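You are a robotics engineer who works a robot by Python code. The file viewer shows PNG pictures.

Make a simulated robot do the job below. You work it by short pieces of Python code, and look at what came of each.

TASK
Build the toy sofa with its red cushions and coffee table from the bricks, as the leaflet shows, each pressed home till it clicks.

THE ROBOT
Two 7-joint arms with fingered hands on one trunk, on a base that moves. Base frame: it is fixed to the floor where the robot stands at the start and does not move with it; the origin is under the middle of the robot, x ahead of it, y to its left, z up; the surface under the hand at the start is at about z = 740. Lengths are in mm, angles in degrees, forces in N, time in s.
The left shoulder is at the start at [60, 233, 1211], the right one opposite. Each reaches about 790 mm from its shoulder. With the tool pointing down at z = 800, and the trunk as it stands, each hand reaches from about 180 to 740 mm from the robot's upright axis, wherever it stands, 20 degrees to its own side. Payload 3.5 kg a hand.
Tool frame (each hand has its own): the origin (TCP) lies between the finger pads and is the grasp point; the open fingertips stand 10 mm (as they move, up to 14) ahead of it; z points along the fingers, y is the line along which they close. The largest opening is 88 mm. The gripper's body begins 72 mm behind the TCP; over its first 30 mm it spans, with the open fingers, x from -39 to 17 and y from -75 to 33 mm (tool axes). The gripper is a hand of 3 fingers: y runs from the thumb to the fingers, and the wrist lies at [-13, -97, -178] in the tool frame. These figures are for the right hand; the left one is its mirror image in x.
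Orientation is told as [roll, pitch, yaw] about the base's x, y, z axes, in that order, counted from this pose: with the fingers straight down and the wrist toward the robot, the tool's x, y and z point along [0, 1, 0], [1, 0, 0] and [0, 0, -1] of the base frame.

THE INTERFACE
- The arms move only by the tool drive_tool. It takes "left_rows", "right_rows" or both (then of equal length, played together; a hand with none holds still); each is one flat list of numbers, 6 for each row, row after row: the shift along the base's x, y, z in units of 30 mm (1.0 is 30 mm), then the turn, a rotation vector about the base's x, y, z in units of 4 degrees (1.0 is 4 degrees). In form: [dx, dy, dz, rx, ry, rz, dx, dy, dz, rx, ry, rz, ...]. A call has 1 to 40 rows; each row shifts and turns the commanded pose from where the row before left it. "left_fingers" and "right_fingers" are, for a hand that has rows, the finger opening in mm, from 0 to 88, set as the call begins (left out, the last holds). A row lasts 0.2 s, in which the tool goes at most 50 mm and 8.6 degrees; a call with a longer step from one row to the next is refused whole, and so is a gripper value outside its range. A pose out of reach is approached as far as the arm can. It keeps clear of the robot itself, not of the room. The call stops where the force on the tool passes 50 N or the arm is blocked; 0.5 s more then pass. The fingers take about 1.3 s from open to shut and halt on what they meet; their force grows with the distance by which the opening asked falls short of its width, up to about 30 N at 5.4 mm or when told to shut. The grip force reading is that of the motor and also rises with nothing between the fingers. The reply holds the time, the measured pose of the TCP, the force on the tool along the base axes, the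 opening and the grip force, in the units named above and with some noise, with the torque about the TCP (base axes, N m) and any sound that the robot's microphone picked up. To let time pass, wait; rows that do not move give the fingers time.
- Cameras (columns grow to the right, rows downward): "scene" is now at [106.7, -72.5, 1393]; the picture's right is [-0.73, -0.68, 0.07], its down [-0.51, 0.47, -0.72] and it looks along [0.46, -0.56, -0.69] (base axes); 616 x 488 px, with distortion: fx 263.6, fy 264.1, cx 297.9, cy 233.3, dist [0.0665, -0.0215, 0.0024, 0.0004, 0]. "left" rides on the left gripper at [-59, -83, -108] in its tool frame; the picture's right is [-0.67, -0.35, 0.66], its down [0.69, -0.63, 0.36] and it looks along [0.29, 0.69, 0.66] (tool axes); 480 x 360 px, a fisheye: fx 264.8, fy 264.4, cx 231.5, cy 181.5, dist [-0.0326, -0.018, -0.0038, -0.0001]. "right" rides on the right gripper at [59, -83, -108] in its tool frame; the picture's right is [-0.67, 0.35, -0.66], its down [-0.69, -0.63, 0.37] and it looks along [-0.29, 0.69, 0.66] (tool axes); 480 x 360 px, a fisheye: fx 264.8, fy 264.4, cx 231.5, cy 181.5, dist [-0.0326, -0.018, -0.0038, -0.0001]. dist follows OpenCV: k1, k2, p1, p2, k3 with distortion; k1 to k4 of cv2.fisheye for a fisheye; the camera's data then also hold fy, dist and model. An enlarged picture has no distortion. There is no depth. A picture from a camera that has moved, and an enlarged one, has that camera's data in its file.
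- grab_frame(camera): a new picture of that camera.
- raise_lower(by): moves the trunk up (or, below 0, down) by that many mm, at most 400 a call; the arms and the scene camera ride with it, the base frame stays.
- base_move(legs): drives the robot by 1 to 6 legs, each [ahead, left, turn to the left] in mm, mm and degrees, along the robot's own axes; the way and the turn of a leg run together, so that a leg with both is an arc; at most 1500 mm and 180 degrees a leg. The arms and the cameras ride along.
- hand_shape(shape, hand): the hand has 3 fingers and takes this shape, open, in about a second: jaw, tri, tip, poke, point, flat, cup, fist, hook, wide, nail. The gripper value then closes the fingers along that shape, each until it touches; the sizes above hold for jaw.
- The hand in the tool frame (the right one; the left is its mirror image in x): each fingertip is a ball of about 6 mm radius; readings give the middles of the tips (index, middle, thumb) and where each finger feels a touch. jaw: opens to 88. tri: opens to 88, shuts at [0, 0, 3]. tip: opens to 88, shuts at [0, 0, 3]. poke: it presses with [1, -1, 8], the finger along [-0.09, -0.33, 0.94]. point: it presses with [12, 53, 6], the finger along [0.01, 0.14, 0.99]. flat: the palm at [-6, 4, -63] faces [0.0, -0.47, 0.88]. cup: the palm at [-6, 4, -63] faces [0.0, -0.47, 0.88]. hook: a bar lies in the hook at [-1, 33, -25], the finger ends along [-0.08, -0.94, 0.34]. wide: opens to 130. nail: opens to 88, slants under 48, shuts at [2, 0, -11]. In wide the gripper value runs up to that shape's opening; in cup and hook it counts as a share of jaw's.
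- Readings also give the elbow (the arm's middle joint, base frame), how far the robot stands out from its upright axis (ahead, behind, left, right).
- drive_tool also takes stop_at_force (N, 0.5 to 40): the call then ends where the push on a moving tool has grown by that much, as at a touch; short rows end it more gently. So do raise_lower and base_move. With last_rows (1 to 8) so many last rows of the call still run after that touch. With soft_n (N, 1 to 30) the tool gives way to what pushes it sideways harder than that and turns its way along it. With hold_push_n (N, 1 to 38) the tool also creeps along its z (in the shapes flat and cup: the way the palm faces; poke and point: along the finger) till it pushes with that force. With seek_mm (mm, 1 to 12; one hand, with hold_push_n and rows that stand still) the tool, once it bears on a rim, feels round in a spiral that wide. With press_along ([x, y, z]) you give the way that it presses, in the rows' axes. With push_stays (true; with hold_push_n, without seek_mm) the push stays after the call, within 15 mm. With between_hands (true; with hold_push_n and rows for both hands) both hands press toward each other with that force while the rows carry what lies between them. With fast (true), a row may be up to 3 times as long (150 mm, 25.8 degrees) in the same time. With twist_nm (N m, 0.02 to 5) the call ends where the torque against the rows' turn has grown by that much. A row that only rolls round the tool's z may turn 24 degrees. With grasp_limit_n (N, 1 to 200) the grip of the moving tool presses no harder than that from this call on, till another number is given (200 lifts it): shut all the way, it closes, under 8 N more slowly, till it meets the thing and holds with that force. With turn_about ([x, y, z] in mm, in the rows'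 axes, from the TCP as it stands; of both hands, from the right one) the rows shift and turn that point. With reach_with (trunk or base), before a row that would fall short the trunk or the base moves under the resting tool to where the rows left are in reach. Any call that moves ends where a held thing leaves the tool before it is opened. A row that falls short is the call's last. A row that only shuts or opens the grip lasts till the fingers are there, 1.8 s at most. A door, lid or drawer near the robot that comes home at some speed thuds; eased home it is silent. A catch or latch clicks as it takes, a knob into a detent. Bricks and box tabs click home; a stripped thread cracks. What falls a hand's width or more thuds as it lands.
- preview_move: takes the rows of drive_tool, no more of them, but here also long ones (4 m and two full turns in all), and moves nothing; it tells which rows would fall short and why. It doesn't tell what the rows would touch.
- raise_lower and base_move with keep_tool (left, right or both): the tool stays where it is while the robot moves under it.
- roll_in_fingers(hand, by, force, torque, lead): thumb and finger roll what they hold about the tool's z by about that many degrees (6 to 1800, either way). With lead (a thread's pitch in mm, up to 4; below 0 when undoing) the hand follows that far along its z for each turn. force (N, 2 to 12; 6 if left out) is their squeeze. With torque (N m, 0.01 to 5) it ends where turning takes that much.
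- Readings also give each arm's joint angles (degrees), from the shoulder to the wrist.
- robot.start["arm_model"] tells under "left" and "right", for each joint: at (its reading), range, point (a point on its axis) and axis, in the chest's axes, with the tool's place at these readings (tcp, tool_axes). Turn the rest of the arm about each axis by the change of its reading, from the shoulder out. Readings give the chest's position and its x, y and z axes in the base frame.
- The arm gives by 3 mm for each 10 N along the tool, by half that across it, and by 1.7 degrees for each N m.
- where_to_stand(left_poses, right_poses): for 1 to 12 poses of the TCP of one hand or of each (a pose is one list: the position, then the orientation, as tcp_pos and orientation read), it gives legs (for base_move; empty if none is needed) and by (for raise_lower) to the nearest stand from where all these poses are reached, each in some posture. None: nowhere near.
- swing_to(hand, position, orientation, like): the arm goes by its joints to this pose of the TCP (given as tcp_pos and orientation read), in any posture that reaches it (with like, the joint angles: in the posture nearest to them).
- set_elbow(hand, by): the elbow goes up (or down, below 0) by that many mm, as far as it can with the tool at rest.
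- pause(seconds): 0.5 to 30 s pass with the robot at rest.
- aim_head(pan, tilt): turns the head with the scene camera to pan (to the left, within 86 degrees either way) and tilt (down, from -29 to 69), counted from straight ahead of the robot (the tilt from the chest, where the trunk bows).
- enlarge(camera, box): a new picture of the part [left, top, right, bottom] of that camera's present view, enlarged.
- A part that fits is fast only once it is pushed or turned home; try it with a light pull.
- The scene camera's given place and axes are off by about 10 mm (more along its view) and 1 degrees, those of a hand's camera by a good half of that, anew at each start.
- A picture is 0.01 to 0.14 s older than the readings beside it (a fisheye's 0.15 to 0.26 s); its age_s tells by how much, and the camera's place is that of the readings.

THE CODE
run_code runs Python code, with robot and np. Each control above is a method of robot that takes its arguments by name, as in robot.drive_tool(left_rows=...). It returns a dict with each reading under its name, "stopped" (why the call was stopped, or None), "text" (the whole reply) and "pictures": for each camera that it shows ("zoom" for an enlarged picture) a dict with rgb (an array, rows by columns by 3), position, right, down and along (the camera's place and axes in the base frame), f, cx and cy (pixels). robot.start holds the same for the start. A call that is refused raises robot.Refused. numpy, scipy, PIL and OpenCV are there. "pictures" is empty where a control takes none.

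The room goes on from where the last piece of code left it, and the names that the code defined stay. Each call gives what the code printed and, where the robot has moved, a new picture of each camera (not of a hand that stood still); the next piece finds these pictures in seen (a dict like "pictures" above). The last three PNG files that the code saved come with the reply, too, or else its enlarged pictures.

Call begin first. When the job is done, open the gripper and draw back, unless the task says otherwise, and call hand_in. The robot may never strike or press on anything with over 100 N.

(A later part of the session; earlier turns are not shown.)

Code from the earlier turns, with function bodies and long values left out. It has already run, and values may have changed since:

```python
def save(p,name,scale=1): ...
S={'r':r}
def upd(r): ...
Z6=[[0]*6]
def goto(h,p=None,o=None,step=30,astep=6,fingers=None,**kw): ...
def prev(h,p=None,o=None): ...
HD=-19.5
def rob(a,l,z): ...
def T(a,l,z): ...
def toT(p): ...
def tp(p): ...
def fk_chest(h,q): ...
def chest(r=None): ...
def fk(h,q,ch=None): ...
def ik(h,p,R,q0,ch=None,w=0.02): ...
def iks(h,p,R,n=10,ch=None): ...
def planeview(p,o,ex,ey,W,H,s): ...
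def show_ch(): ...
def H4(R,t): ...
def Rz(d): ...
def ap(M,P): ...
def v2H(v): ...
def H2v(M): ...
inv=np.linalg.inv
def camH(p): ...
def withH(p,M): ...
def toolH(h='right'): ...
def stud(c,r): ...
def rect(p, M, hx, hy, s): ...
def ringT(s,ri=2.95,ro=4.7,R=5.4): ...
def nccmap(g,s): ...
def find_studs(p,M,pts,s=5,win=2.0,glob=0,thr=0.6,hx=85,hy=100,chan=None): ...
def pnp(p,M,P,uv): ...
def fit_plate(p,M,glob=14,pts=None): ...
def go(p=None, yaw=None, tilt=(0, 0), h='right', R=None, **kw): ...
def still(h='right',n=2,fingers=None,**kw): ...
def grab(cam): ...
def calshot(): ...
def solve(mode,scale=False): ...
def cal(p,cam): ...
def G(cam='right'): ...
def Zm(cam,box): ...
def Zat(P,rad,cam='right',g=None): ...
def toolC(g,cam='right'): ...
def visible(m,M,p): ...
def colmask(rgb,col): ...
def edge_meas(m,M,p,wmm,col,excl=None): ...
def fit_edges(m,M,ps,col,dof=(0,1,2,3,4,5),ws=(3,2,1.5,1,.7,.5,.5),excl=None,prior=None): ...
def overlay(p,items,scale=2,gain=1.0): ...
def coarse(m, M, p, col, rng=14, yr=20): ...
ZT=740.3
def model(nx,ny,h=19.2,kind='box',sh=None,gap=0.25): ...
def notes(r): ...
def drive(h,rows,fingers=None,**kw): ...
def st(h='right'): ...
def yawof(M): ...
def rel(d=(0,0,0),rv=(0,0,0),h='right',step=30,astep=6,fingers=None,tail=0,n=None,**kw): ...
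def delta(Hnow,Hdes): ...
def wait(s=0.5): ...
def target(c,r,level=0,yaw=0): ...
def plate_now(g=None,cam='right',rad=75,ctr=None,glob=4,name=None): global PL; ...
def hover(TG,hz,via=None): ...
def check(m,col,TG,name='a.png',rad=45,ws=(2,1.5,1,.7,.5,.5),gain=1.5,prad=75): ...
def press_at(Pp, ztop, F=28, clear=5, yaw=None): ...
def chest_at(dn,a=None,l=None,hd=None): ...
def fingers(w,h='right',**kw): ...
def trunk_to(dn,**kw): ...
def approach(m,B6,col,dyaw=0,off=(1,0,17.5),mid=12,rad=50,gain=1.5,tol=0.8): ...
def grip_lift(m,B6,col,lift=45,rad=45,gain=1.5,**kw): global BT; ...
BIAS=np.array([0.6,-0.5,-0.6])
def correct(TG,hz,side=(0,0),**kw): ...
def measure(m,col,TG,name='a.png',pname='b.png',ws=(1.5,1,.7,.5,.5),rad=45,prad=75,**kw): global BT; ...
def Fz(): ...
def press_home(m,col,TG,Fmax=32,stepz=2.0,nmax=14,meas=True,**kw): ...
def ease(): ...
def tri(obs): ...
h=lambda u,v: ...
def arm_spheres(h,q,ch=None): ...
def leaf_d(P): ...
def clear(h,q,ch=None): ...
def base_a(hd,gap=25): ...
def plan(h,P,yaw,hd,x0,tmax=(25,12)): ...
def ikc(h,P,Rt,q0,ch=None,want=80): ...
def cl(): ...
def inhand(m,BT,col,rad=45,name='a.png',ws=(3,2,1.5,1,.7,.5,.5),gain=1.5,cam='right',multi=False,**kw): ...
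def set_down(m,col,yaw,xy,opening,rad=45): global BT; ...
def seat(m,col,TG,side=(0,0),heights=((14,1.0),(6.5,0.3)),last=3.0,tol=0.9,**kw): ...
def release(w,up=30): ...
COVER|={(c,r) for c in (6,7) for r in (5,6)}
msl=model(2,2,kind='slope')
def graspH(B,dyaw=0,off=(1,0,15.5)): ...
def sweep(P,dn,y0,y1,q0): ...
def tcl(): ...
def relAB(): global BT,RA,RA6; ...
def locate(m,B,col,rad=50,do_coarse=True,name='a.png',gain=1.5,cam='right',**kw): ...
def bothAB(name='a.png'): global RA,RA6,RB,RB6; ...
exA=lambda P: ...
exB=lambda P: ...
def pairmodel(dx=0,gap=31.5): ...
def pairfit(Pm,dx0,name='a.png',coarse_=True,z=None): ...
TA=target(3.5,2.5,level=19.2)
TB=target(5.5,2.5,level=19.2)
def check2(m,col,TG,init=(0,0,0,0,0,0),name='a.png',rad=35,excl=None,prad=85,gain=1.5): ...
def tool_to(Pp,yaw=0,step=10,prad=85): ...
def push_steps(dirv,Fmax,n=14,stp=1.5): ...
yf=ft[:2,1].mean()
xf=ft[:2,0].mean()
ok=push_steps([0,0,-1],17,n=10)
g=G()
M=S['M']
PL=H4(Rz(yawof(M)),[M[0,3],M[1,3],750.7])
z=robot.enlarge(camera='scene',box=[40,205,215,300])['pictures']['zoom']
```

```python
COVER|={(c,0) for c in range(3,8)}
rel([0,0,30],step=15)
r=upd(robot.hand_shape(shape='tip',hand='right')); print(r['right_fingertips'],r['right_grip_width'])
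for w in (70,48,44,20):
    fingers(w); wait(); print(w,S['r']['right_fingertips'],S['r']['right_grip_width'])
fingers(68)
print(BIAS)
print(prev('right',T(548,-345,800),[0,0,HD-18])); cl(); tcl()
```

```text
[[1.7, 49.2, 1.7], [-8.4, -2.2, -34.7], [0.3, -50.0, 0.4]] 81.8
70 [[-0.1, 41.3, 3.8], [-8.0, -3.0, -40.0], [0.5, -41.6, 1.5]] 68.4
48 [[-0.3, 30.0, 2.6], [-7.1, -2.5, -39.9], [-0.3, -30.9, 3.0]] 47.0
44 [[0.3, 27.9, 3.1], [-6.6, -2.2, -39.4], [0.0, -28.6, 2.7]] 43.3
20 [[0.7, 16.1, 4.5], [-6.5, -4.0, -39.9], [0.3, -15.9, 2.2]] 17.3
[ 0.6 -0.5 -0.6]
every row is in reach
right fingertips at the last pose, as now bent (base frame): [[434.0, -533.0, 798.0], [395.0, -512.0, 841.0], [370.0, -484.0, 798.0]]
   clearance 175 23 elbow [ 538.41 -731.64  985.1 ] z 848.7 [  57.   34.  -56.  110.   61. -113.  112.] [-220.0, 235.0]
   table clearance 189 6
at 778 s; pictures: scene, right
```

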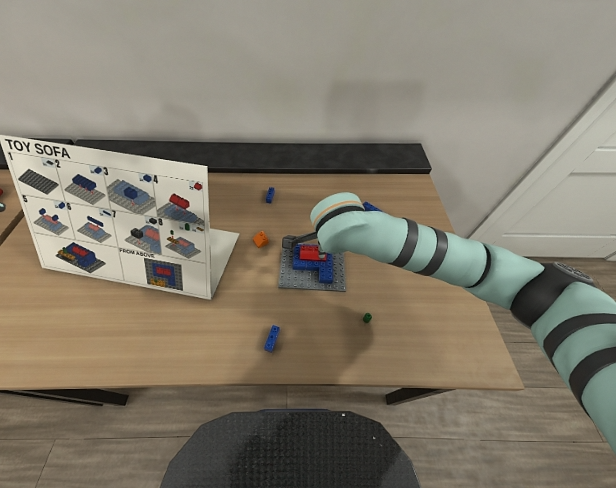

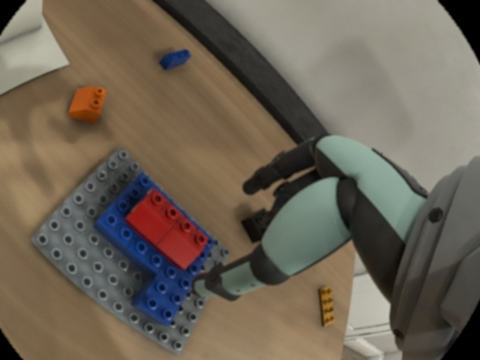

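```python
print(prev('right',T(548,-345,757),[0,0,HD-18]))
go([620,-390,835],-10); cl(); tcl()
go([548,-345,805],-18); wait(); st(); cl(); tcl()
m13=model(3,1)
B,B6=locate(m13,H4(Rz(-18),[548,-345,ZT]),'blue',rad=45)
```

```text
every row is in reach
right fingertips at the last pose, as now bent (base frame): [[434.0, -533.0, 754.0], [395.0, -512.0, 798.0], [370.0, -484.0, 755.0]]
   clearance 173 21 elbow [ 506.34 -658.76  922.4 ] z 837.5 [  49.   16.  -61.  118.   70. -153.  148.] [-220.0, 235.0]
   table clearance 124 6
t 780.8 pos [ 547.55 -343.74  804.1 ] yaw,tl,ta [-18.3    0.06  -0.19] F [-0.12 -0.26 -0.4 ] T [0.01 0.03 0.03] w 71.2 gf 0.1 q [  26.   -4.  -62.  112.   48. -165.  149.] 
   clearance 159 21 elbow [ 388.3  -574.96  856.  ] z 804.1 [  26.   -4.  -62.  112.   48. -165.  149.] [-220.0, 235.0]
   table clearance 80 6
located [ 549.02 -352.35  738.62   -0.25    0.03  -18.51] 0.033 193
at 781 s; pictures: scene, right, a.png
```

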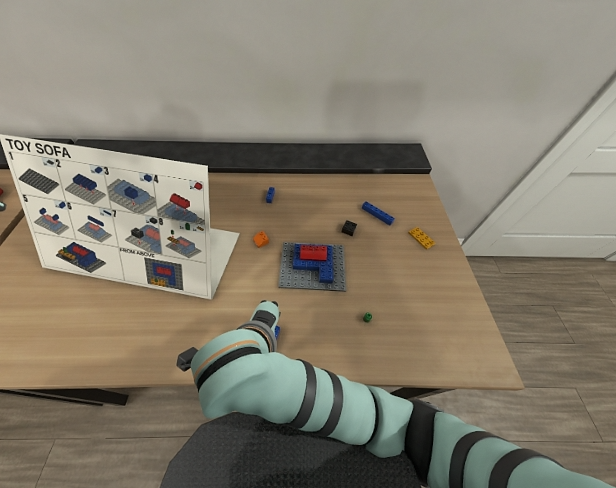

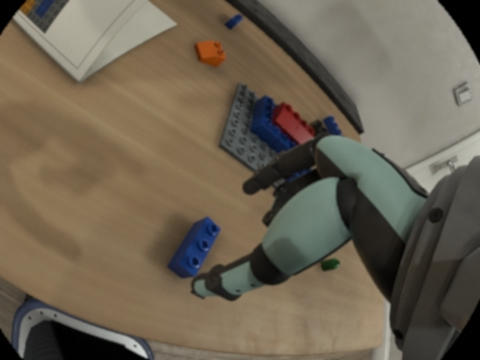

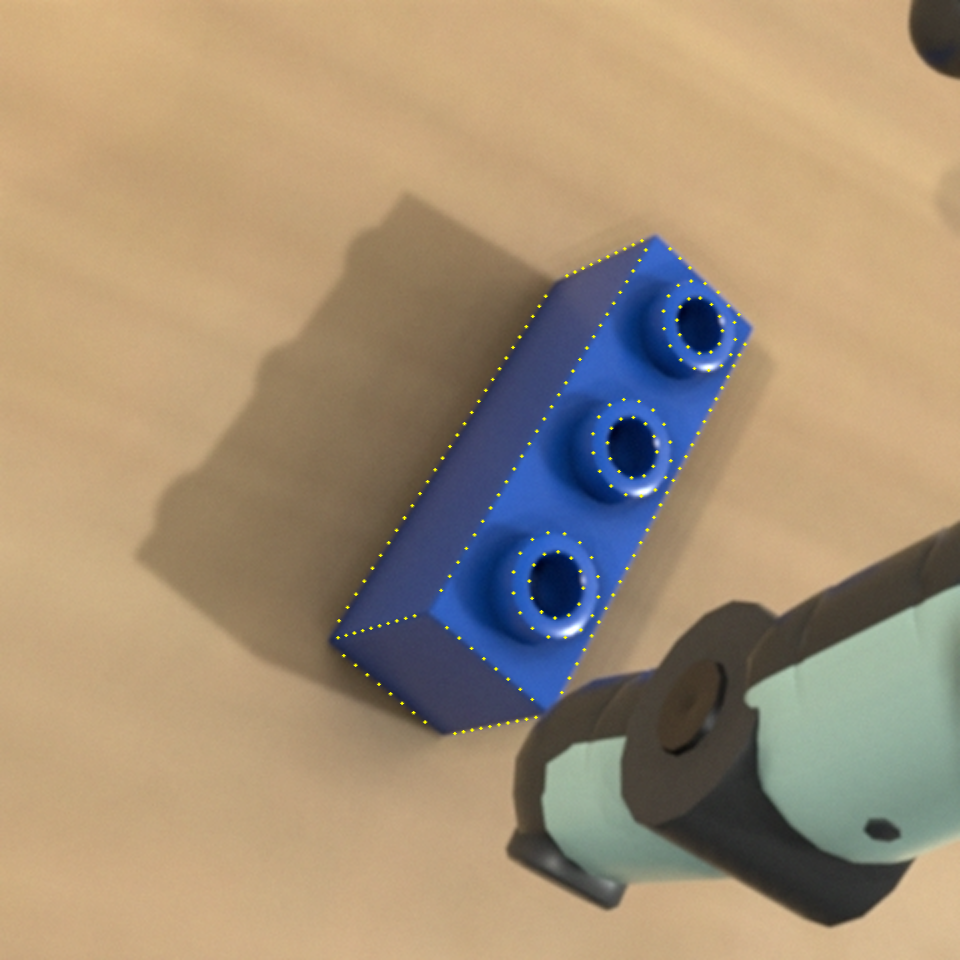

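```python
r=upd(robot.set_elbow(hand='right',by=50)); notes(r); st(); cl(); tcl()
B,B6=locate(m13,B6,'blue',do_coarse=False,rad=45)
B6=approach(m13,B6,'blue',off=(0,0,17.5),rad=42); cl(); tcl()
```

```text
>> right hand out of reach, approached as far as the arm can: row 1
t 781.2 pos [ 547.64 -343.71  804.1 ] yaw,tl,ta [-18.3    0.06  -0.19] F [ 0.18  0.38 -0.2 ] T [-0.    0.03  0.  ] w 71.2 gf 0.1 q [  27.   -4.  -62.  112.   48. -165.  149.] 
   clearance 159 21 elbow [ 388.3  -574.96  856.  ] z 804.1 [  27.   -4.  -62.  112.   48. -165.  149.] [-220.0, 235.0]
   table clearance 80 6
located [ 548.99 -352.31  738.64   -0.27    0.03  -18.5 ] 0.029 194
located [ 549.38 -352.26  739.58   -0.17   -0.06  -18.55] 0.028 198
  to go [  0.49   0.4  -12.33] [ 0.05  0.   -0.15]
located [ 549.69 -351.33  739.62   -0.36   -0.01  -18.49] 0.028 198
  to go [ 1.31 -0.29 -0.01] [ 0.21 -0.11 -0.13]
located [ 548.92 -351.67  739.43   -0.25   -0.02  -18.58] 0.029 189
  to go [-0.43 -0.19  0.29] [-0.32 -0.14  0.38]
t 787.1 pos [ 548.82 -352.41  755.  ] yaw,tl,ta [-18.8    0.12   0.25] F [-1.1  -0.49 -1.  ] T [ 0.    0.02 -0.01] w 71.2 gf 0.1 q [  28.    2.  -66.  108.   39. -148.  144.] 
   clearance 160 21 elbow [ 396.6  -603.21  855.9 ] z 755.0 [  28.    2.  -66.  108.   39. -148.  144.] [-220.0, 235.0]
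   table clearance 75 6
at 787 s; pictures: scene, right, a.png
```

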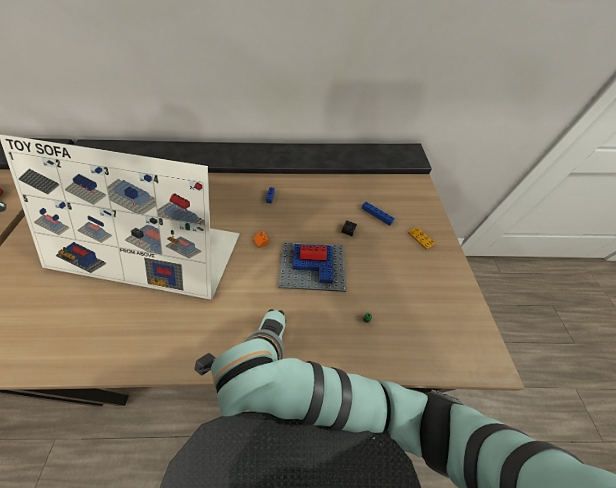

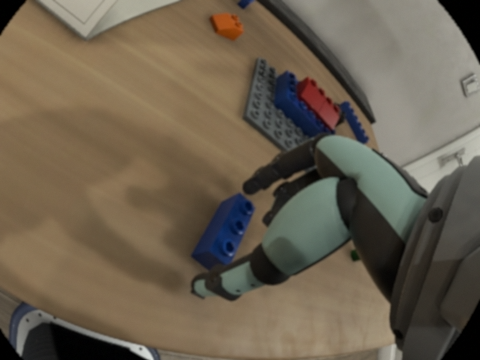

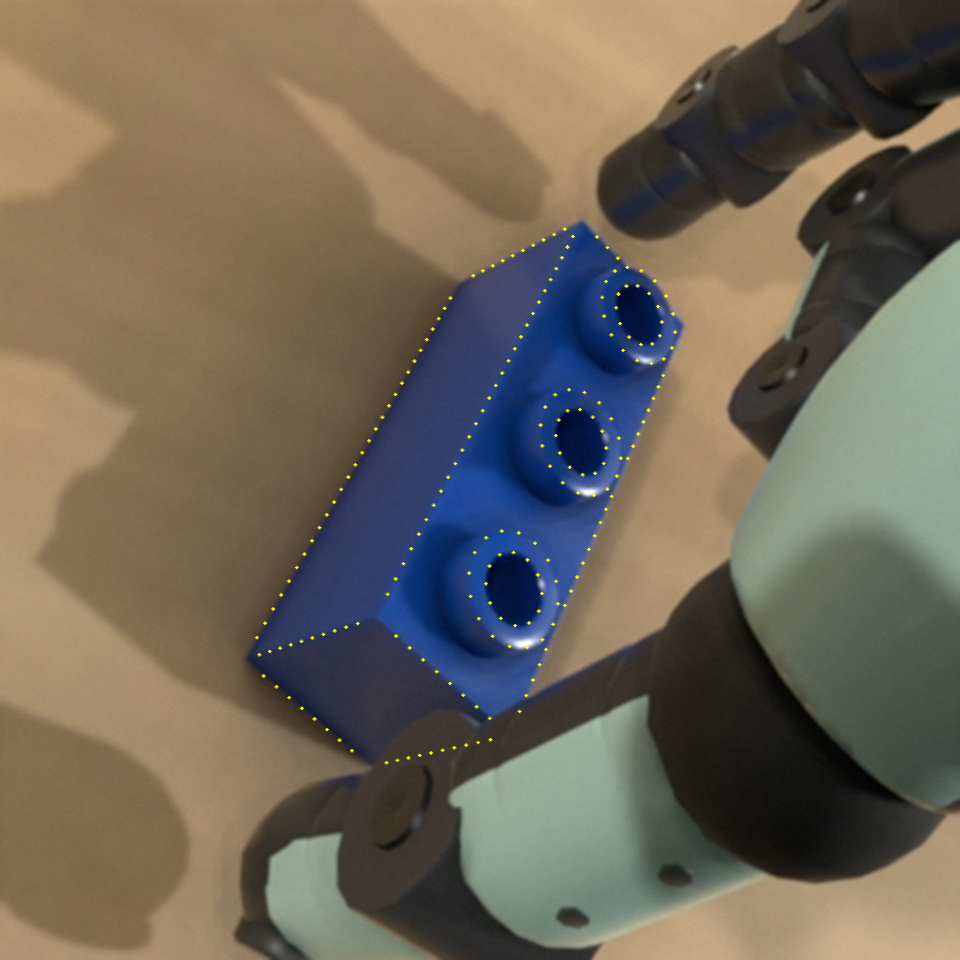

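```python
BT=inv(toolC(S['z']))@B6
drive('right',Z6,0,grasp_limit_n=5); wait(1.0); st(); print(S['r'].get('right_touch'),S['r']['right_fingertips'])
drive('right',Z6,0,grasp_limit_n=14); wait(1.0); st(); print(S['r'].get('right_touch'),S['r']['right_fingertips'])
rel([0,0,45],step=10); wait(); st()
BT=inhand(m13,BT,'blue',rad=42)
```

```text
t 790.0 pos [ 548.82 -352.41  755.  ] yaw,tl,ta [-18.8    0.12   0.25] F [-0.47 -0.48 -0.4 ] T [0.03 0.02 0.02] w 41.9 gf 5.3 q [  28.    2.  -66.  108.   39. -148.  144.] 
[[0.2, 19.6, 4.1], None, [0.2, -27.5, 3.6]] [[-0.4, 23.0, 4.4], [-6.6, -3.3, -47.1], [0.5, -31.7, 2.9]]
t 791.7 pos [ 548.82 -352.41  755.  ] yaw,tl,ta [-18.8    0.12   0.25] F [-0.55  0.65  0.  ] T [ 0.   -0.03 -0.01] w 39.4 gf 14.8 q [  28.    2.  -66.  108.   39. -148.  144.] 
[[-0.7, 19.7, 3.0], None, [-0.7, -28.1, 3.2]] [[-0.8, 23.1, 2.7], [-7.2, -1.3, -48.6], [0.5, -31.7, 2.9]]
t 793.5 pos [ 549.39 -352.53  801.5 ] yaw,tl,ta [-18.8    0.12   0.25] F [-0.04  0.41  0.6 ] T [-0.02  0.   -0.04] w 39.7 gf 14.4 q [  24.   -3.  -61.  113.   41. -159.  141.] 
in hand (y,x,up | rot): [ -2.33  -1.52 -16.95  -1.02  -0.62   0.58] 0.031 174
at 794 s; pictures: scene, right, a.png
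```

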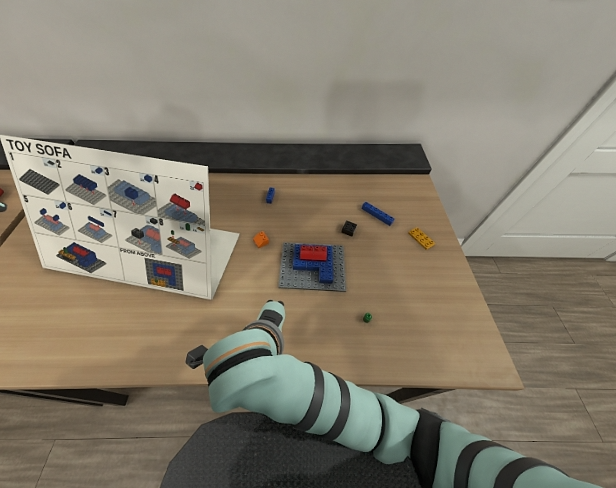

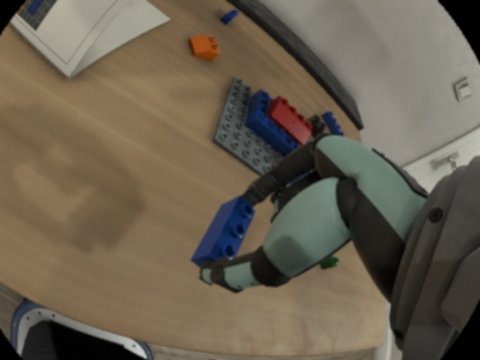

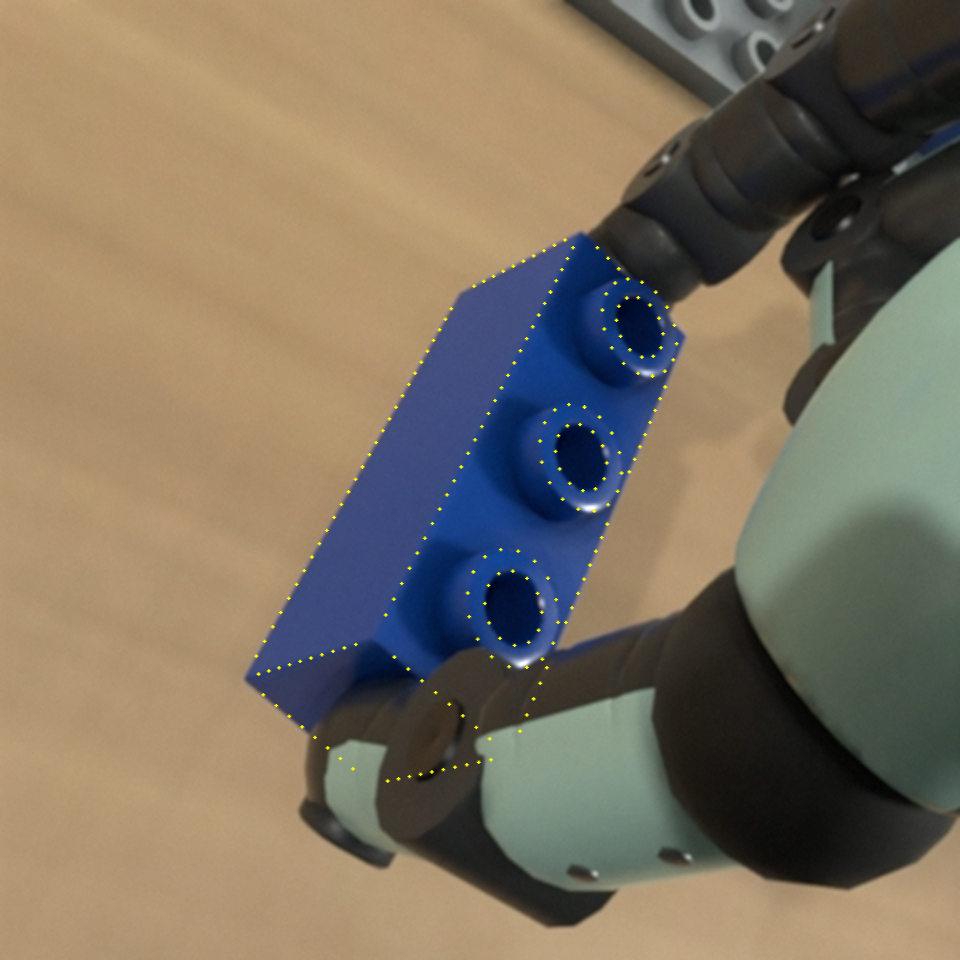

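```python
TG=target(2,3,19.2)
rel([0,0,30],step=15)
hover(TG,45); cl()
hover(TG,30); E=measure(m13,'blue',TG,rad=42,prad=85)
```

```text
>> right hand out of reach, approached as far as the arm can: row 2 (row 2: the arm would meet the robot's body; short by 12.0 mm and 0.0 degrees)
t 796.6 pos [ 736.08 -401.31  828.  ] yaw,tl,ta [-3.61  0.54  0.94] F [ 0.32  0.01 -0.4 ] T [ 0.01 -0.01  0.  ] w 39.1 gf 14.3 q [  55.   21.  -53.  100.   53. -114.  109.] 
   clearance 122 23 elbow [ 536.61 -674.14  954.  ] z 828.0 [  55.   21.  -53.  100.   53. -114.  109.] [-220.0, 235.0]
t 797.6 pos [ 734.73 -403.49  812.6 ] yaw,tl,ta [-3.61  0.54  0.94] F [-0.27 -1.05 -0.1 ] T [-0.02 -0.02  0.  ] w 39.1 gf 14.3 q [  54.   21.  -55.   99.   50. -111.  108.] 
in hand (y,x,up | rot): [ -2.8   -1.43 -16.83  -0.94  -0.14   0.73] 0.046 157
plate [ 723.17 -443.13  750.52   -0.02    0.17   -3.07] 0.29 34
ERR (plate axes) [-2.73 -0.02 29.98  0.07  0.22  0.19]
at 798 s; pictures: scene, right, a.png, b.png
```

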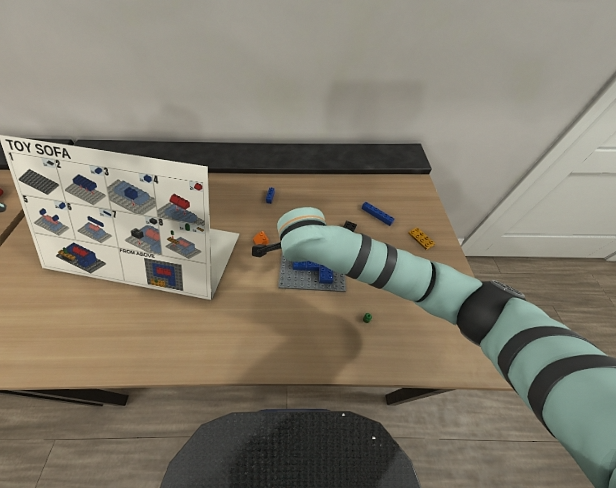

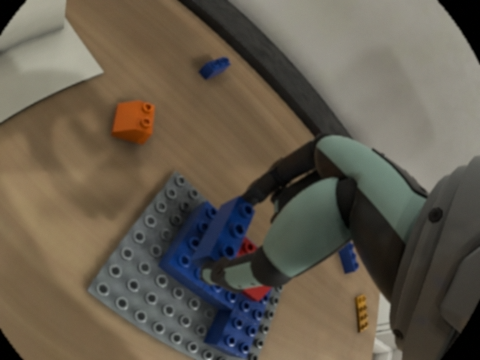

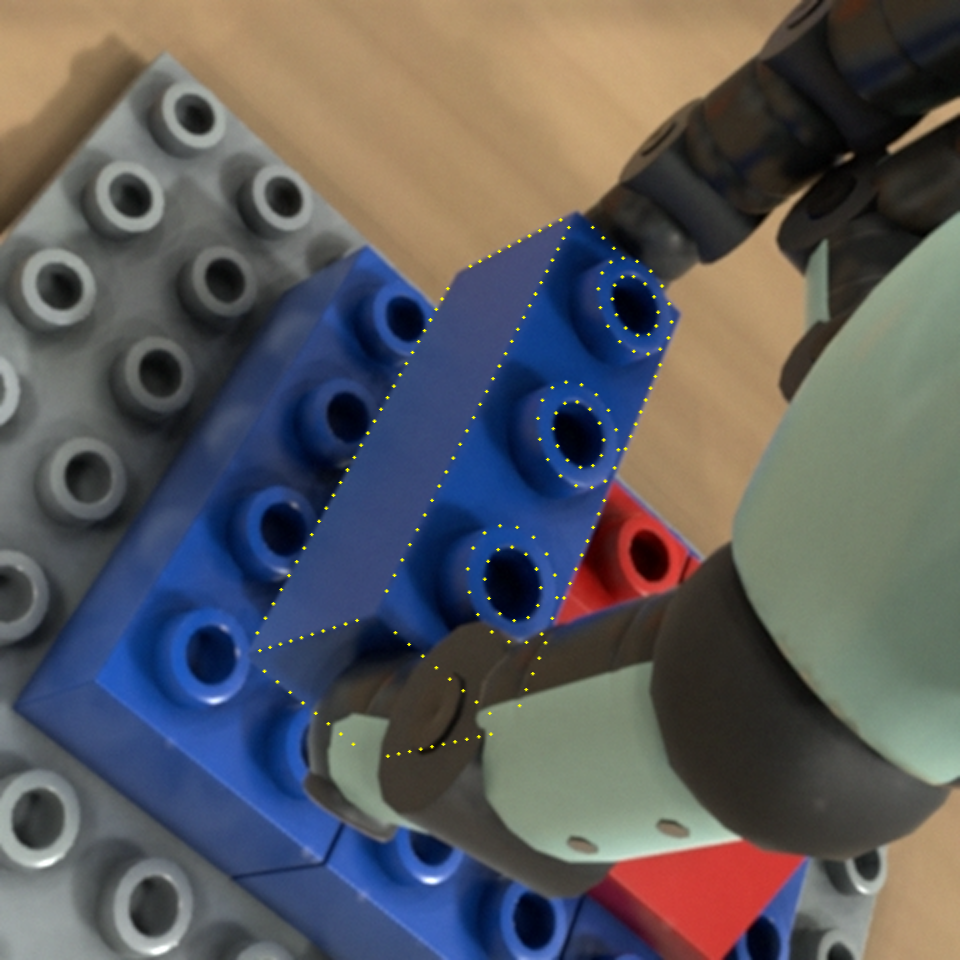

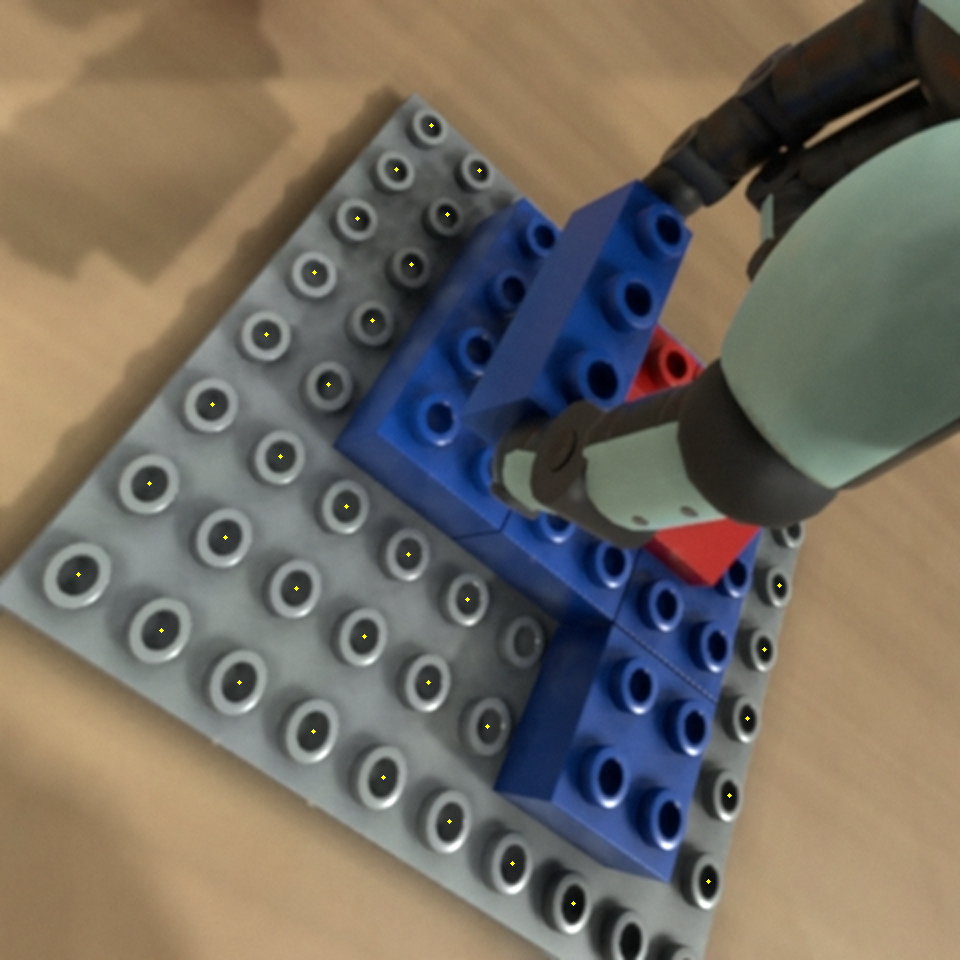

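```python
ok=seat(m13,'blue',TG,side=(0,1.3),heights=((22,1.3),(14,1.0),(6.5,0.4)),last=3.5,rad=42,prad=85); print(ok)
```

```text
corr [ 2.73  1.58 -7.98] [-0.08 -0.22 -0.19]
in hand (y,x,up | rot): [ -2.71  -1.49 -16.9   -0.91  -0.19   0.79] 0.047 160
plate [ 722.98 -442.75  749.56    0.02    0.11   -3.25] 0.29 35
ERR (plate axes) [ 0.54  2.17 22.07  0.11  0.17  0.26]
t 799.0 pos [ 736.93 -401.01  803.8 ] yaw,tl,ta [-3.61  0.54  0.94] F [-1.02  0.17  0.1 ] T [ 0.01 -0.02  0.03] w 39.1 gf 14.3 q [  54.   20.  -55.   97.   49. -109.  107.] 
  corr [-0.65 -0.81 -8.06] [-0.12 -0.17 -0.26]
in hand (y,x,up | rot): [ -2.8   -1.43 -16.84  -0.95  -0.16   0.83] 0.038 161
plate [ 723.57 -443.68  750.49   -0.05    0.22   -3.14] 0.3 34
ERR (plate axes) [ 0.75  0.8  13.71  0.02 -0.27 -0.23]
t 800.4 pos [ 737.3  -402.36  794.4 ] yaw,tl,ta [-4.2   0.03  0.9 ] F [ 0.32 -0.31 -0.6 ] T [-0.02 -0.01  0.  ] w 39.1 gf 14.0 q [  53.   20.  -56.   96.   47. -108.  108.] 
  corr [-0.72 -0.23 -7.23] [-0.    0.27  0.23]
in hand (y,x,up | rot): [ -2.98  -1.37 -16.58  -0.99  -0.18   0.79] 0.043 168
plate [ 723.57 -442.97  750.66   -0.04    0.17   -3.13] 0.3 34
ERR (plate axes) [-0.78  0.49  7.42 -0.13  0.24  0.23]
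t 801.6 pos [ 736.1  -402.26  789.3 ] yaw,tl,ta [-3.71  0.44  0.93] F [-0.32  1.8  -0.4 ] T [-0.05 -0.03  0.01] w 39.1 gf 14.3 q [  53.   20.  -56.   96.   47. -106.  107.] 
  corr [ 0.71 -0.06 -0.91] [ 0.11 -0.25 -0.23]
in hand (y,x,up | rot): [ -3.04  -1.33 -16.51  -1.01  -0.15   0.75] 0.039 172
plate [ 723.8  -442.58  750.12   -0.14    0.06   -3.1 ] 0.3 34
ERR (plate axes) [ 0.26  0.78  5.86  0.34 -0.11 -0.31]
t 802.8 pos [ 736.66 -402.06  787.5 ] yaw,tl,ta [-4.2   0.1   1.31] F [ 0.52 -0.56  0.6 ] T [-0.01 -0.04 -0.02] w 39.1 gf 14.0 q [  52.   20.  -57.   96.   46. -106.  107.] 
  corr [-0.26 -0.53 -2.37] [-0.33  0.13  0.31]
in hand (y,x,up | rot): [ -2.97  -1.24 -16.31  -0.88  -0.23   0.73] 0.042 168
plate [ 722.16 -442.68  750.56   -0.08    0.13   -3.06] 0.3 33
ERR (plate axes) [ 0.01  0.97  4.   -0.08 -0.2   0.18]
t 804.0 pos [ 737.24 -402.49  785.4 ] yaw,tl,ta [-3.8   0.15  0.81] F [-0.25  1.29  2.3 ] T [0.01 0.01 0.02] w 39.1 gf 13.7 q [  53.   20.  -57.   95.   46. -105.  106.] 
False
at 804 s; pictures: scene, right, a.png, b.png
```

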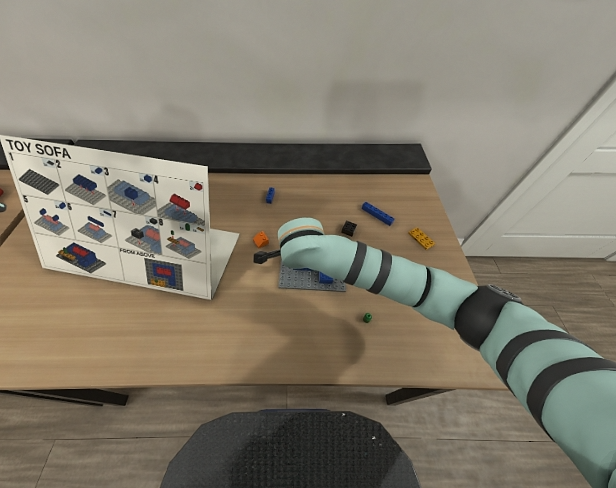

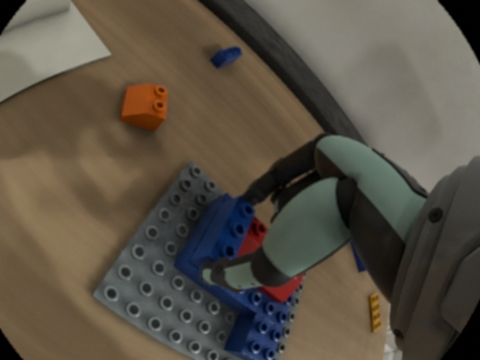

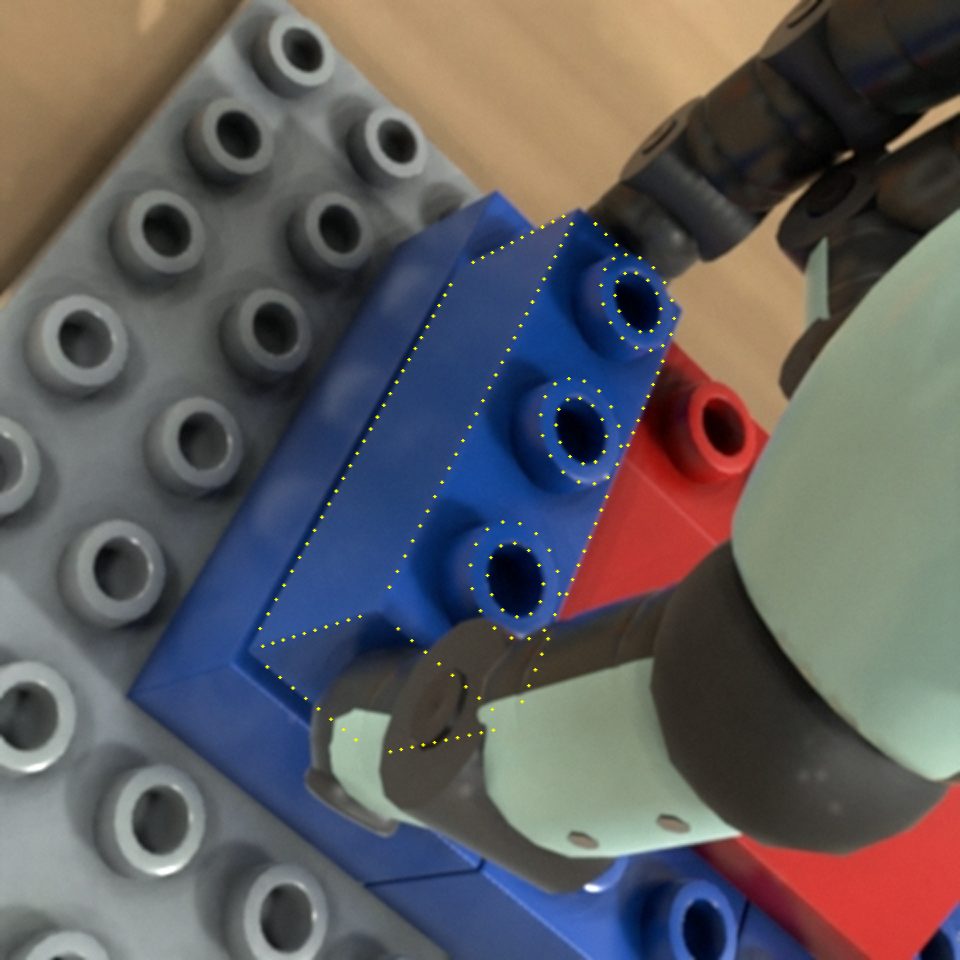

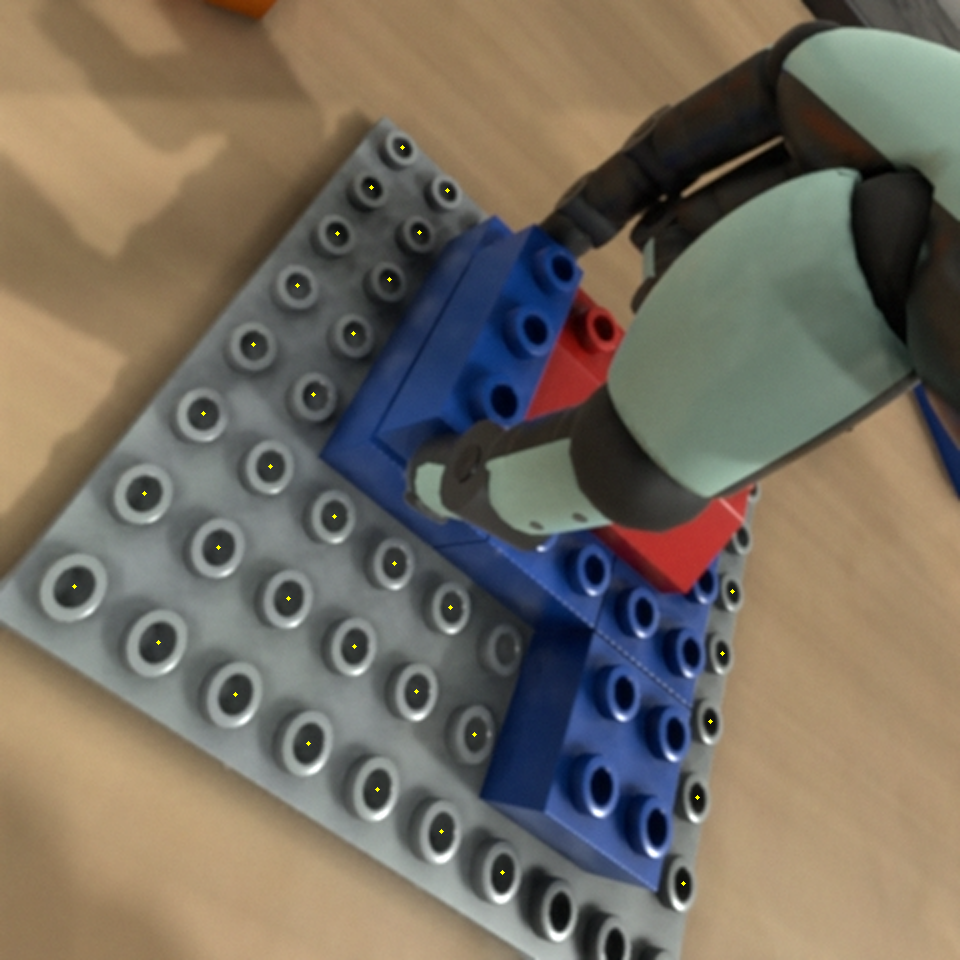

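```python
rel([0,-0.8,0],tail=2); wait(); measure(m13,'blue',TG,rad=42,prad=85,name=None,pname=None); st()
ok=press_home(m13,'blue',TG,Fmax=16,stepz=1.5,nmax=6,rad=42,prad=85); print(ok)
E=measure(m13,'blue',TG,rad=42,prad=85,pname=None)
```

```text
in hand (y,x,up | rot): [ -2.88  -1.36 -16.65  -0.99  -0.29   0.84] 0.049 171
plate [ 723.14 -441.79  751.26   -0.03    0.11   -3.14] 0.29 34
ERR (plate axes) [ 0.04 -0.34  4.09 -0.21 -0.25  0.28]
t 805.2 pos [ 736.37 -403.33  786.8 ] yaw,tl,ta [-3.8   0.15  0.81] F [-0.18 -0.7   0.1 ] T [-0.01 -0.    0.03] w 39.1 gf 14.2 q [  52.   21.  -57.   96.   46. -105.  106.] 
t 806.1 pos [ 735.62 -403.6   784.5 ] yaw,tl,ta [-3.8   0.15  0.81] F [-0.54  0.02  1.5 ] T [-0.05 -0.02 -0.02] w 39.1 gf 14.3 q [  52.   21.  -57.   95.   46. -105.  106.] 
in hand (y,x,up | rot): [ -2.86  -1.03 -16.47   0.16  -0.29   0.82] 0.042 171
plate [ 722.18 -442.8   751.51    0.01    0.15   -3.04] 0.29 33
ERR (plate axes) [ 0.2  -0.01  3.13  0.95 -0.27  0.21]
t 807.0 pos [ 736.71 -403.1   784.1 ] yaw,tl,ta [-3.7   0.15  0.81] F [-1.48 -0.31  4.  ] T [-0.    0.04  0.02] w 39.1 gf 14.2 q [  52.   21.  -57.   95.   46. -105.  106.] 
in hand (y,x,up | rot): [ -3.14  -1.02 -15.96   0.53  -0.13   0.77] 0.046 172
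plate [ 724.9  -442.83  752.05   -0.05    0.14   -3.03] 0.29 34
ERR (plate axes) [ 0.19 -0.01  2.86  1.33 -0.09  0.19]
t 807.9 pos [ 737.86 -403.33  783.1 ] yaw,tl,ta [-3.7   0.05  0.8 ] F [-1.59  0.29  7.5 ] T [ 0.02  0.07 -0.02] w 39.1 gf 13.9 q [  52.   20.  -57.   95.   46. -104.  106.] 
in hand (y,x,up | rot): [ -3.01  -1.03 -15.68   0.52  -0.3    0.87] 0.043 167
plate [ 722.28 -443.38  751.97   -0.1     0.2    -3.09] 0.3 33
ERR (plate axes) [ 0.23 -0.04  2.42  1.33 -0.34  0.29]
t 808.8 pos [ 737.2  -403.88  782.9 ] yaw,tl,ta [-3.7   0.05  0.8 ] F [ 0.67 -0.4   6.3 ] T [ 0.02  0.02 -0.03] w 39.1 gf 13.9 q [  52.   20.  -57.   95.   45. -104.  106.] 
in hand (y,x,up | rot): [ -2.93  -1.14 -15.7    0.44  -0.41   0.94] 0.044 173
plate [ 724.1  -443.13  750.95   -0.04    0.09   -3.02] 0.29 34
ERR (plate axes) [ 0.24 -0.08  1.42  1.26 -0.5   0.37]
   >> heard: click
t 809.7 pos [ 737.44 -403.06  781.2 ] yaw,tl,ta [-3.6   0.05  0.8 ] F [-0.06 -0.44  7.8 ] T [ 0.04  0.04 -0.02] w 39.1 gf 14.3 q [  52.   20.  -57.   95.   45. -104.  106.] 
in hand (y,x,up | rot): [ -2.43  -1.46 -16.13   0.14  -0.56   1.16] 0.046 172
plate [ 723.95 -442.27  751.21   -0.06    0.15   -3.12] 0.29 34
ERR (plate axes) [ 0.76 -0.34 -0.57  0.97 -0.62  0.57]
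True
in hand (y,x,up | rot): [ -2.43  -1.48 -16.12   0.14  -0.6    1.16] 0.042 171
plate [ 723.95 -442.25  751.23   -0.06    0.16   -3.12] 0.3 33
ERR (plate axes) [ 0.76 -0.38 -0.58  0.96 -0.66  0.57]
at 810 s; pictures: scene, right, a.png
```

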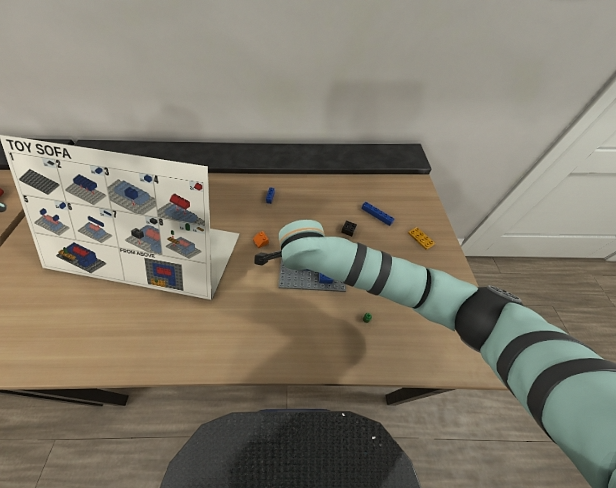

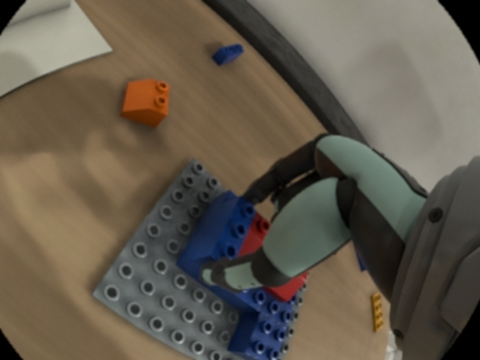

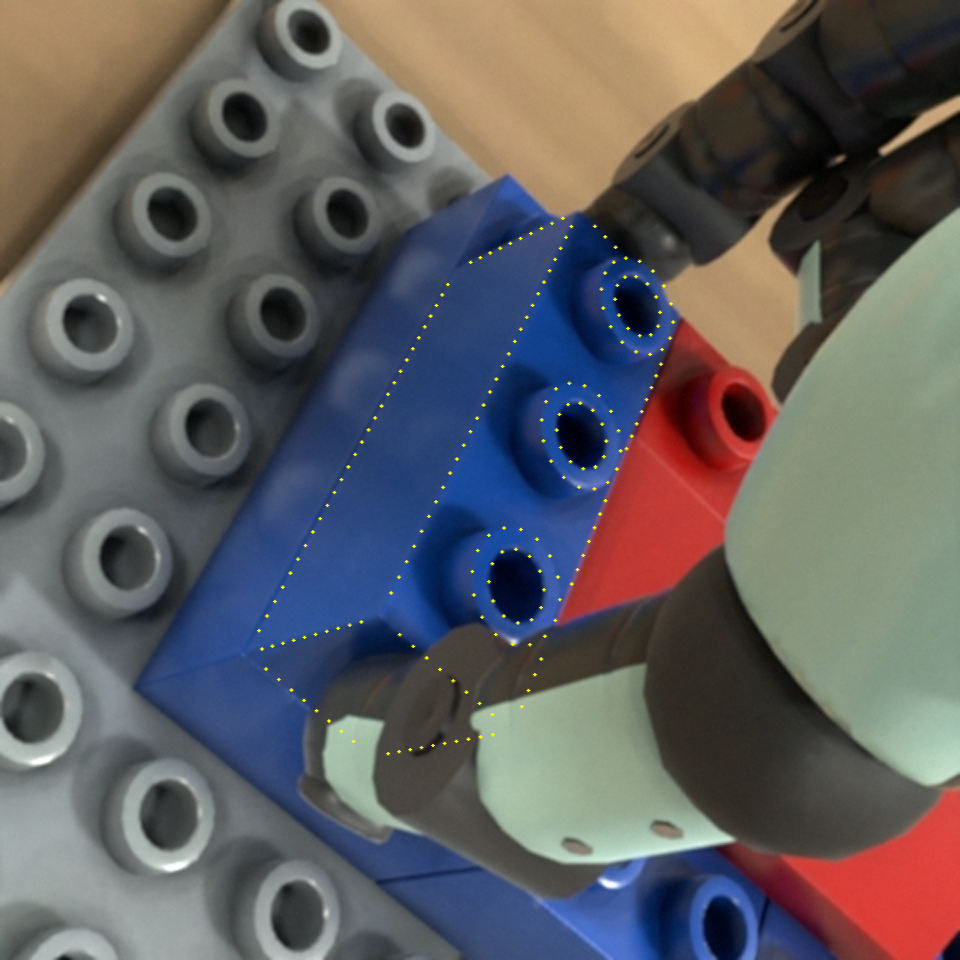

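```python
rel([0,0,-1.5],tail=3); st()
release(62,up=40); fingers(68)
check(m13,'blue',TG,rad=42,prad=85)
M=S['M']; PL=H4(Rz(yawof(M)),[M[0,3],M[1,3],750.7])
go([780,-420,840],-5); cl()
trunk_to(130,keep_tool='right'); st(); cl()
go([860,-400,830],-5); cl()
trunk_to(60,keep_tool='right'); st(); cl()
print(prev('right',T(962,-322,800),[0,0,HD-5])); print(prev('right',T(962,-322,756),[0,0,HD-5]))
```

```text
t 810.6 pos [ 737.47 -402.83  780.8 ] yaw,tl,ta [-3.6   0.05  0.8 ] F [-0.06 -0.13 10.  ] T [-0.    0.04 -0.01] w 39.2 gf 14.9 q [  52.   20.  -57.   94.   45. -104.  106.] 
t 812.4 pos [ 737.41 -402.96  781.7 ] yaw,tl,ta [-3.7   0.05  0.8 ] F [1.12 1.03 1.7 ] T [ 0.   -0.01  0.  ] w 39.2 gf 13.3 q [  52.   20.  -57.   95.   45. -104.  106.] 
plate [ 722.92 -442.26  750.38    0.01    0.16   -3.05] 0.31 35
placed brick vs target [ 0.86 -0.65 -1.18 -0.59 -0.52  0.59] 0.047 212 | z,tilt only [-0.08  0.02 -0.24  0.13  0.49 -0.  ] 0.061 197
   clearance 114 23 elbow [ 547.46 -673.91  973.7 ] z 843.2 [  58.   22.  -50.   93.   54. -109.  102.] [-220.0, 235.0]
[-130.0, 325.0] [  53.36    5.1  1043.2 ] 16.093162802095584 [597.0, 259.0, 524.0, 335.0] [588.57 -12.02 973.6 ] [ 780.54 -419.3   840.7 ]
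t 818.9 pos [ 780.54 -419.3   840.7 ] yaw,tl,ta [-4.6  -0.01  0.1 ] F [ 0.23 -0.66  0.2 ] T [0.03 0.02 0.01] w 68.8 gf 0.0 q [  69.   22.  -39.  108.   77. -143.  120.] 
   clearance 113 23 elbow [ 601.56 -659.53  880.9 ] z 840.7 [  69.   22.  -39.  108.   77. -143.  120.] [-130.0, 325.0]
   clearance 76 23 elbow [ 620.28 -640.48  915.2 ] z 830.2 [  76.   19.  -41.   85.   63. -119.  100.] [-130.0, 325.0]
[-60.0, 395.0] [ 91.66   3.29 958.7 ] 23.65321773032106 [676.0, 259.0, 568.0, 307.0] [587.75 -11.78 902.6 ] [ 858.79 -400.61  832.3 ]
t 821.8 pos [ 858.79 -400.61  832.3 ] yaw,tl,ta [-5.    0.1   0.01] F [ 0.34  0.54 -0.5 ] T [-0.02 -0.01 -0.04] w 68.8 gf 0.0 q [  89.   20.  -32.   95.   85. -149.  119.] 
   clearance 76 23 elbow [ 666.47 -627.73  849.1 ] z 832.3 [  89.   20.  -32.   95.   85. -149.  119.] [-60.0, 395.0]
every row is in reach
right fingertips at the last pose, as now bent (base frame): [[836.0, -642.0, 795.0], [794.0, -630.0, 838.0], [762.0, -608.0, 795.0]]
every row is in reach
right fingertips at the last pose, as now bent (base frame): [[836.0, -642.0, 751.0], [794.0, -630.0, 794.0], [762.0, -608.0, 751.0]]
at 822 s; pictures: scene, right, left, a.png
```

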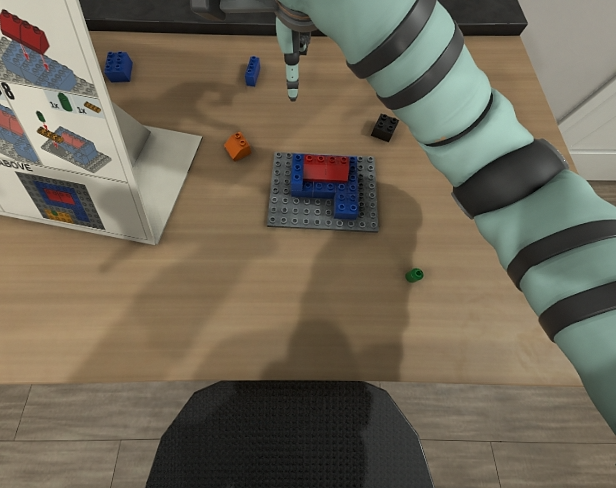

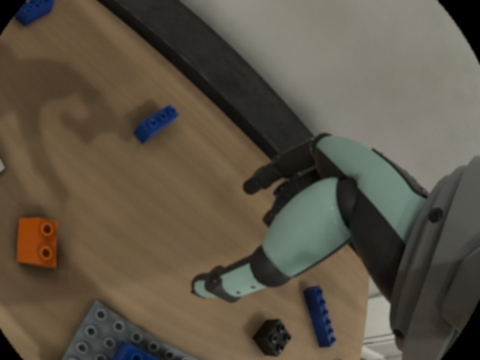

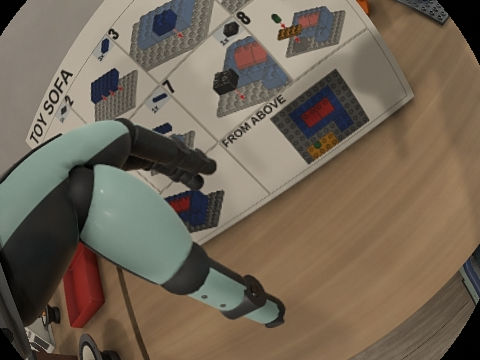

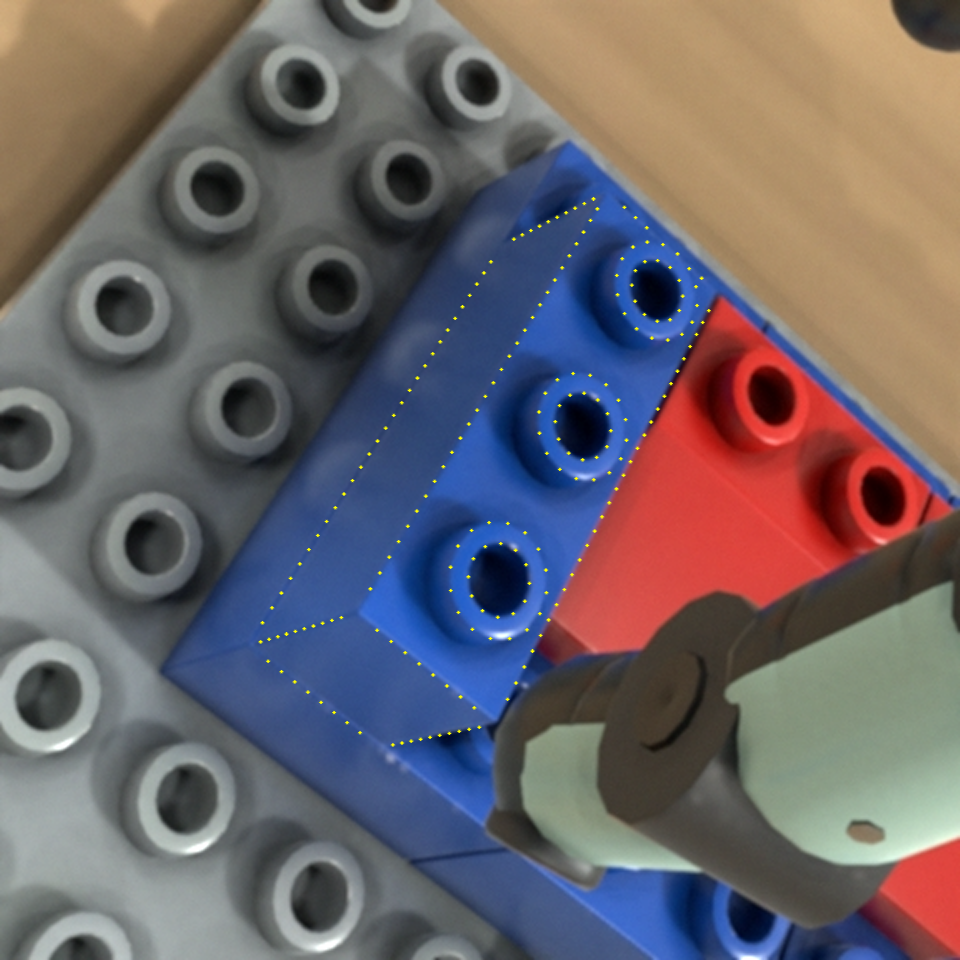

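```python
tcl()
go([962,-395,815],-5); cl(); tcl()
go([962,-355,805],-5); cl(); tcl()
B,B6=locate(m13,H4(Rz(-5),[962,-322,ZT]),'blue',rad=45)
```

```text
table clearance 51 6
   clearance 117 23 elbow [ 679.17 -596.5   890.  ] z 814.0 [  98.   18.  -34.   64.   62. -113.   86.] [-60.0, 395.0]
   table clearance 92 6
   clearance 98 23 elbow [ 674.3  -564.17  893.8 ] z 805.8 [ 100.   12.  -37.   57.   58. -108.   87.] [-60.0, 395.0]
   table clearance 99 6
located [ 961.48 -326.7   739.82    0.32   -0.37   -9.62] 0.034 184
at 824 s; pictures: scene, right, a.png
```

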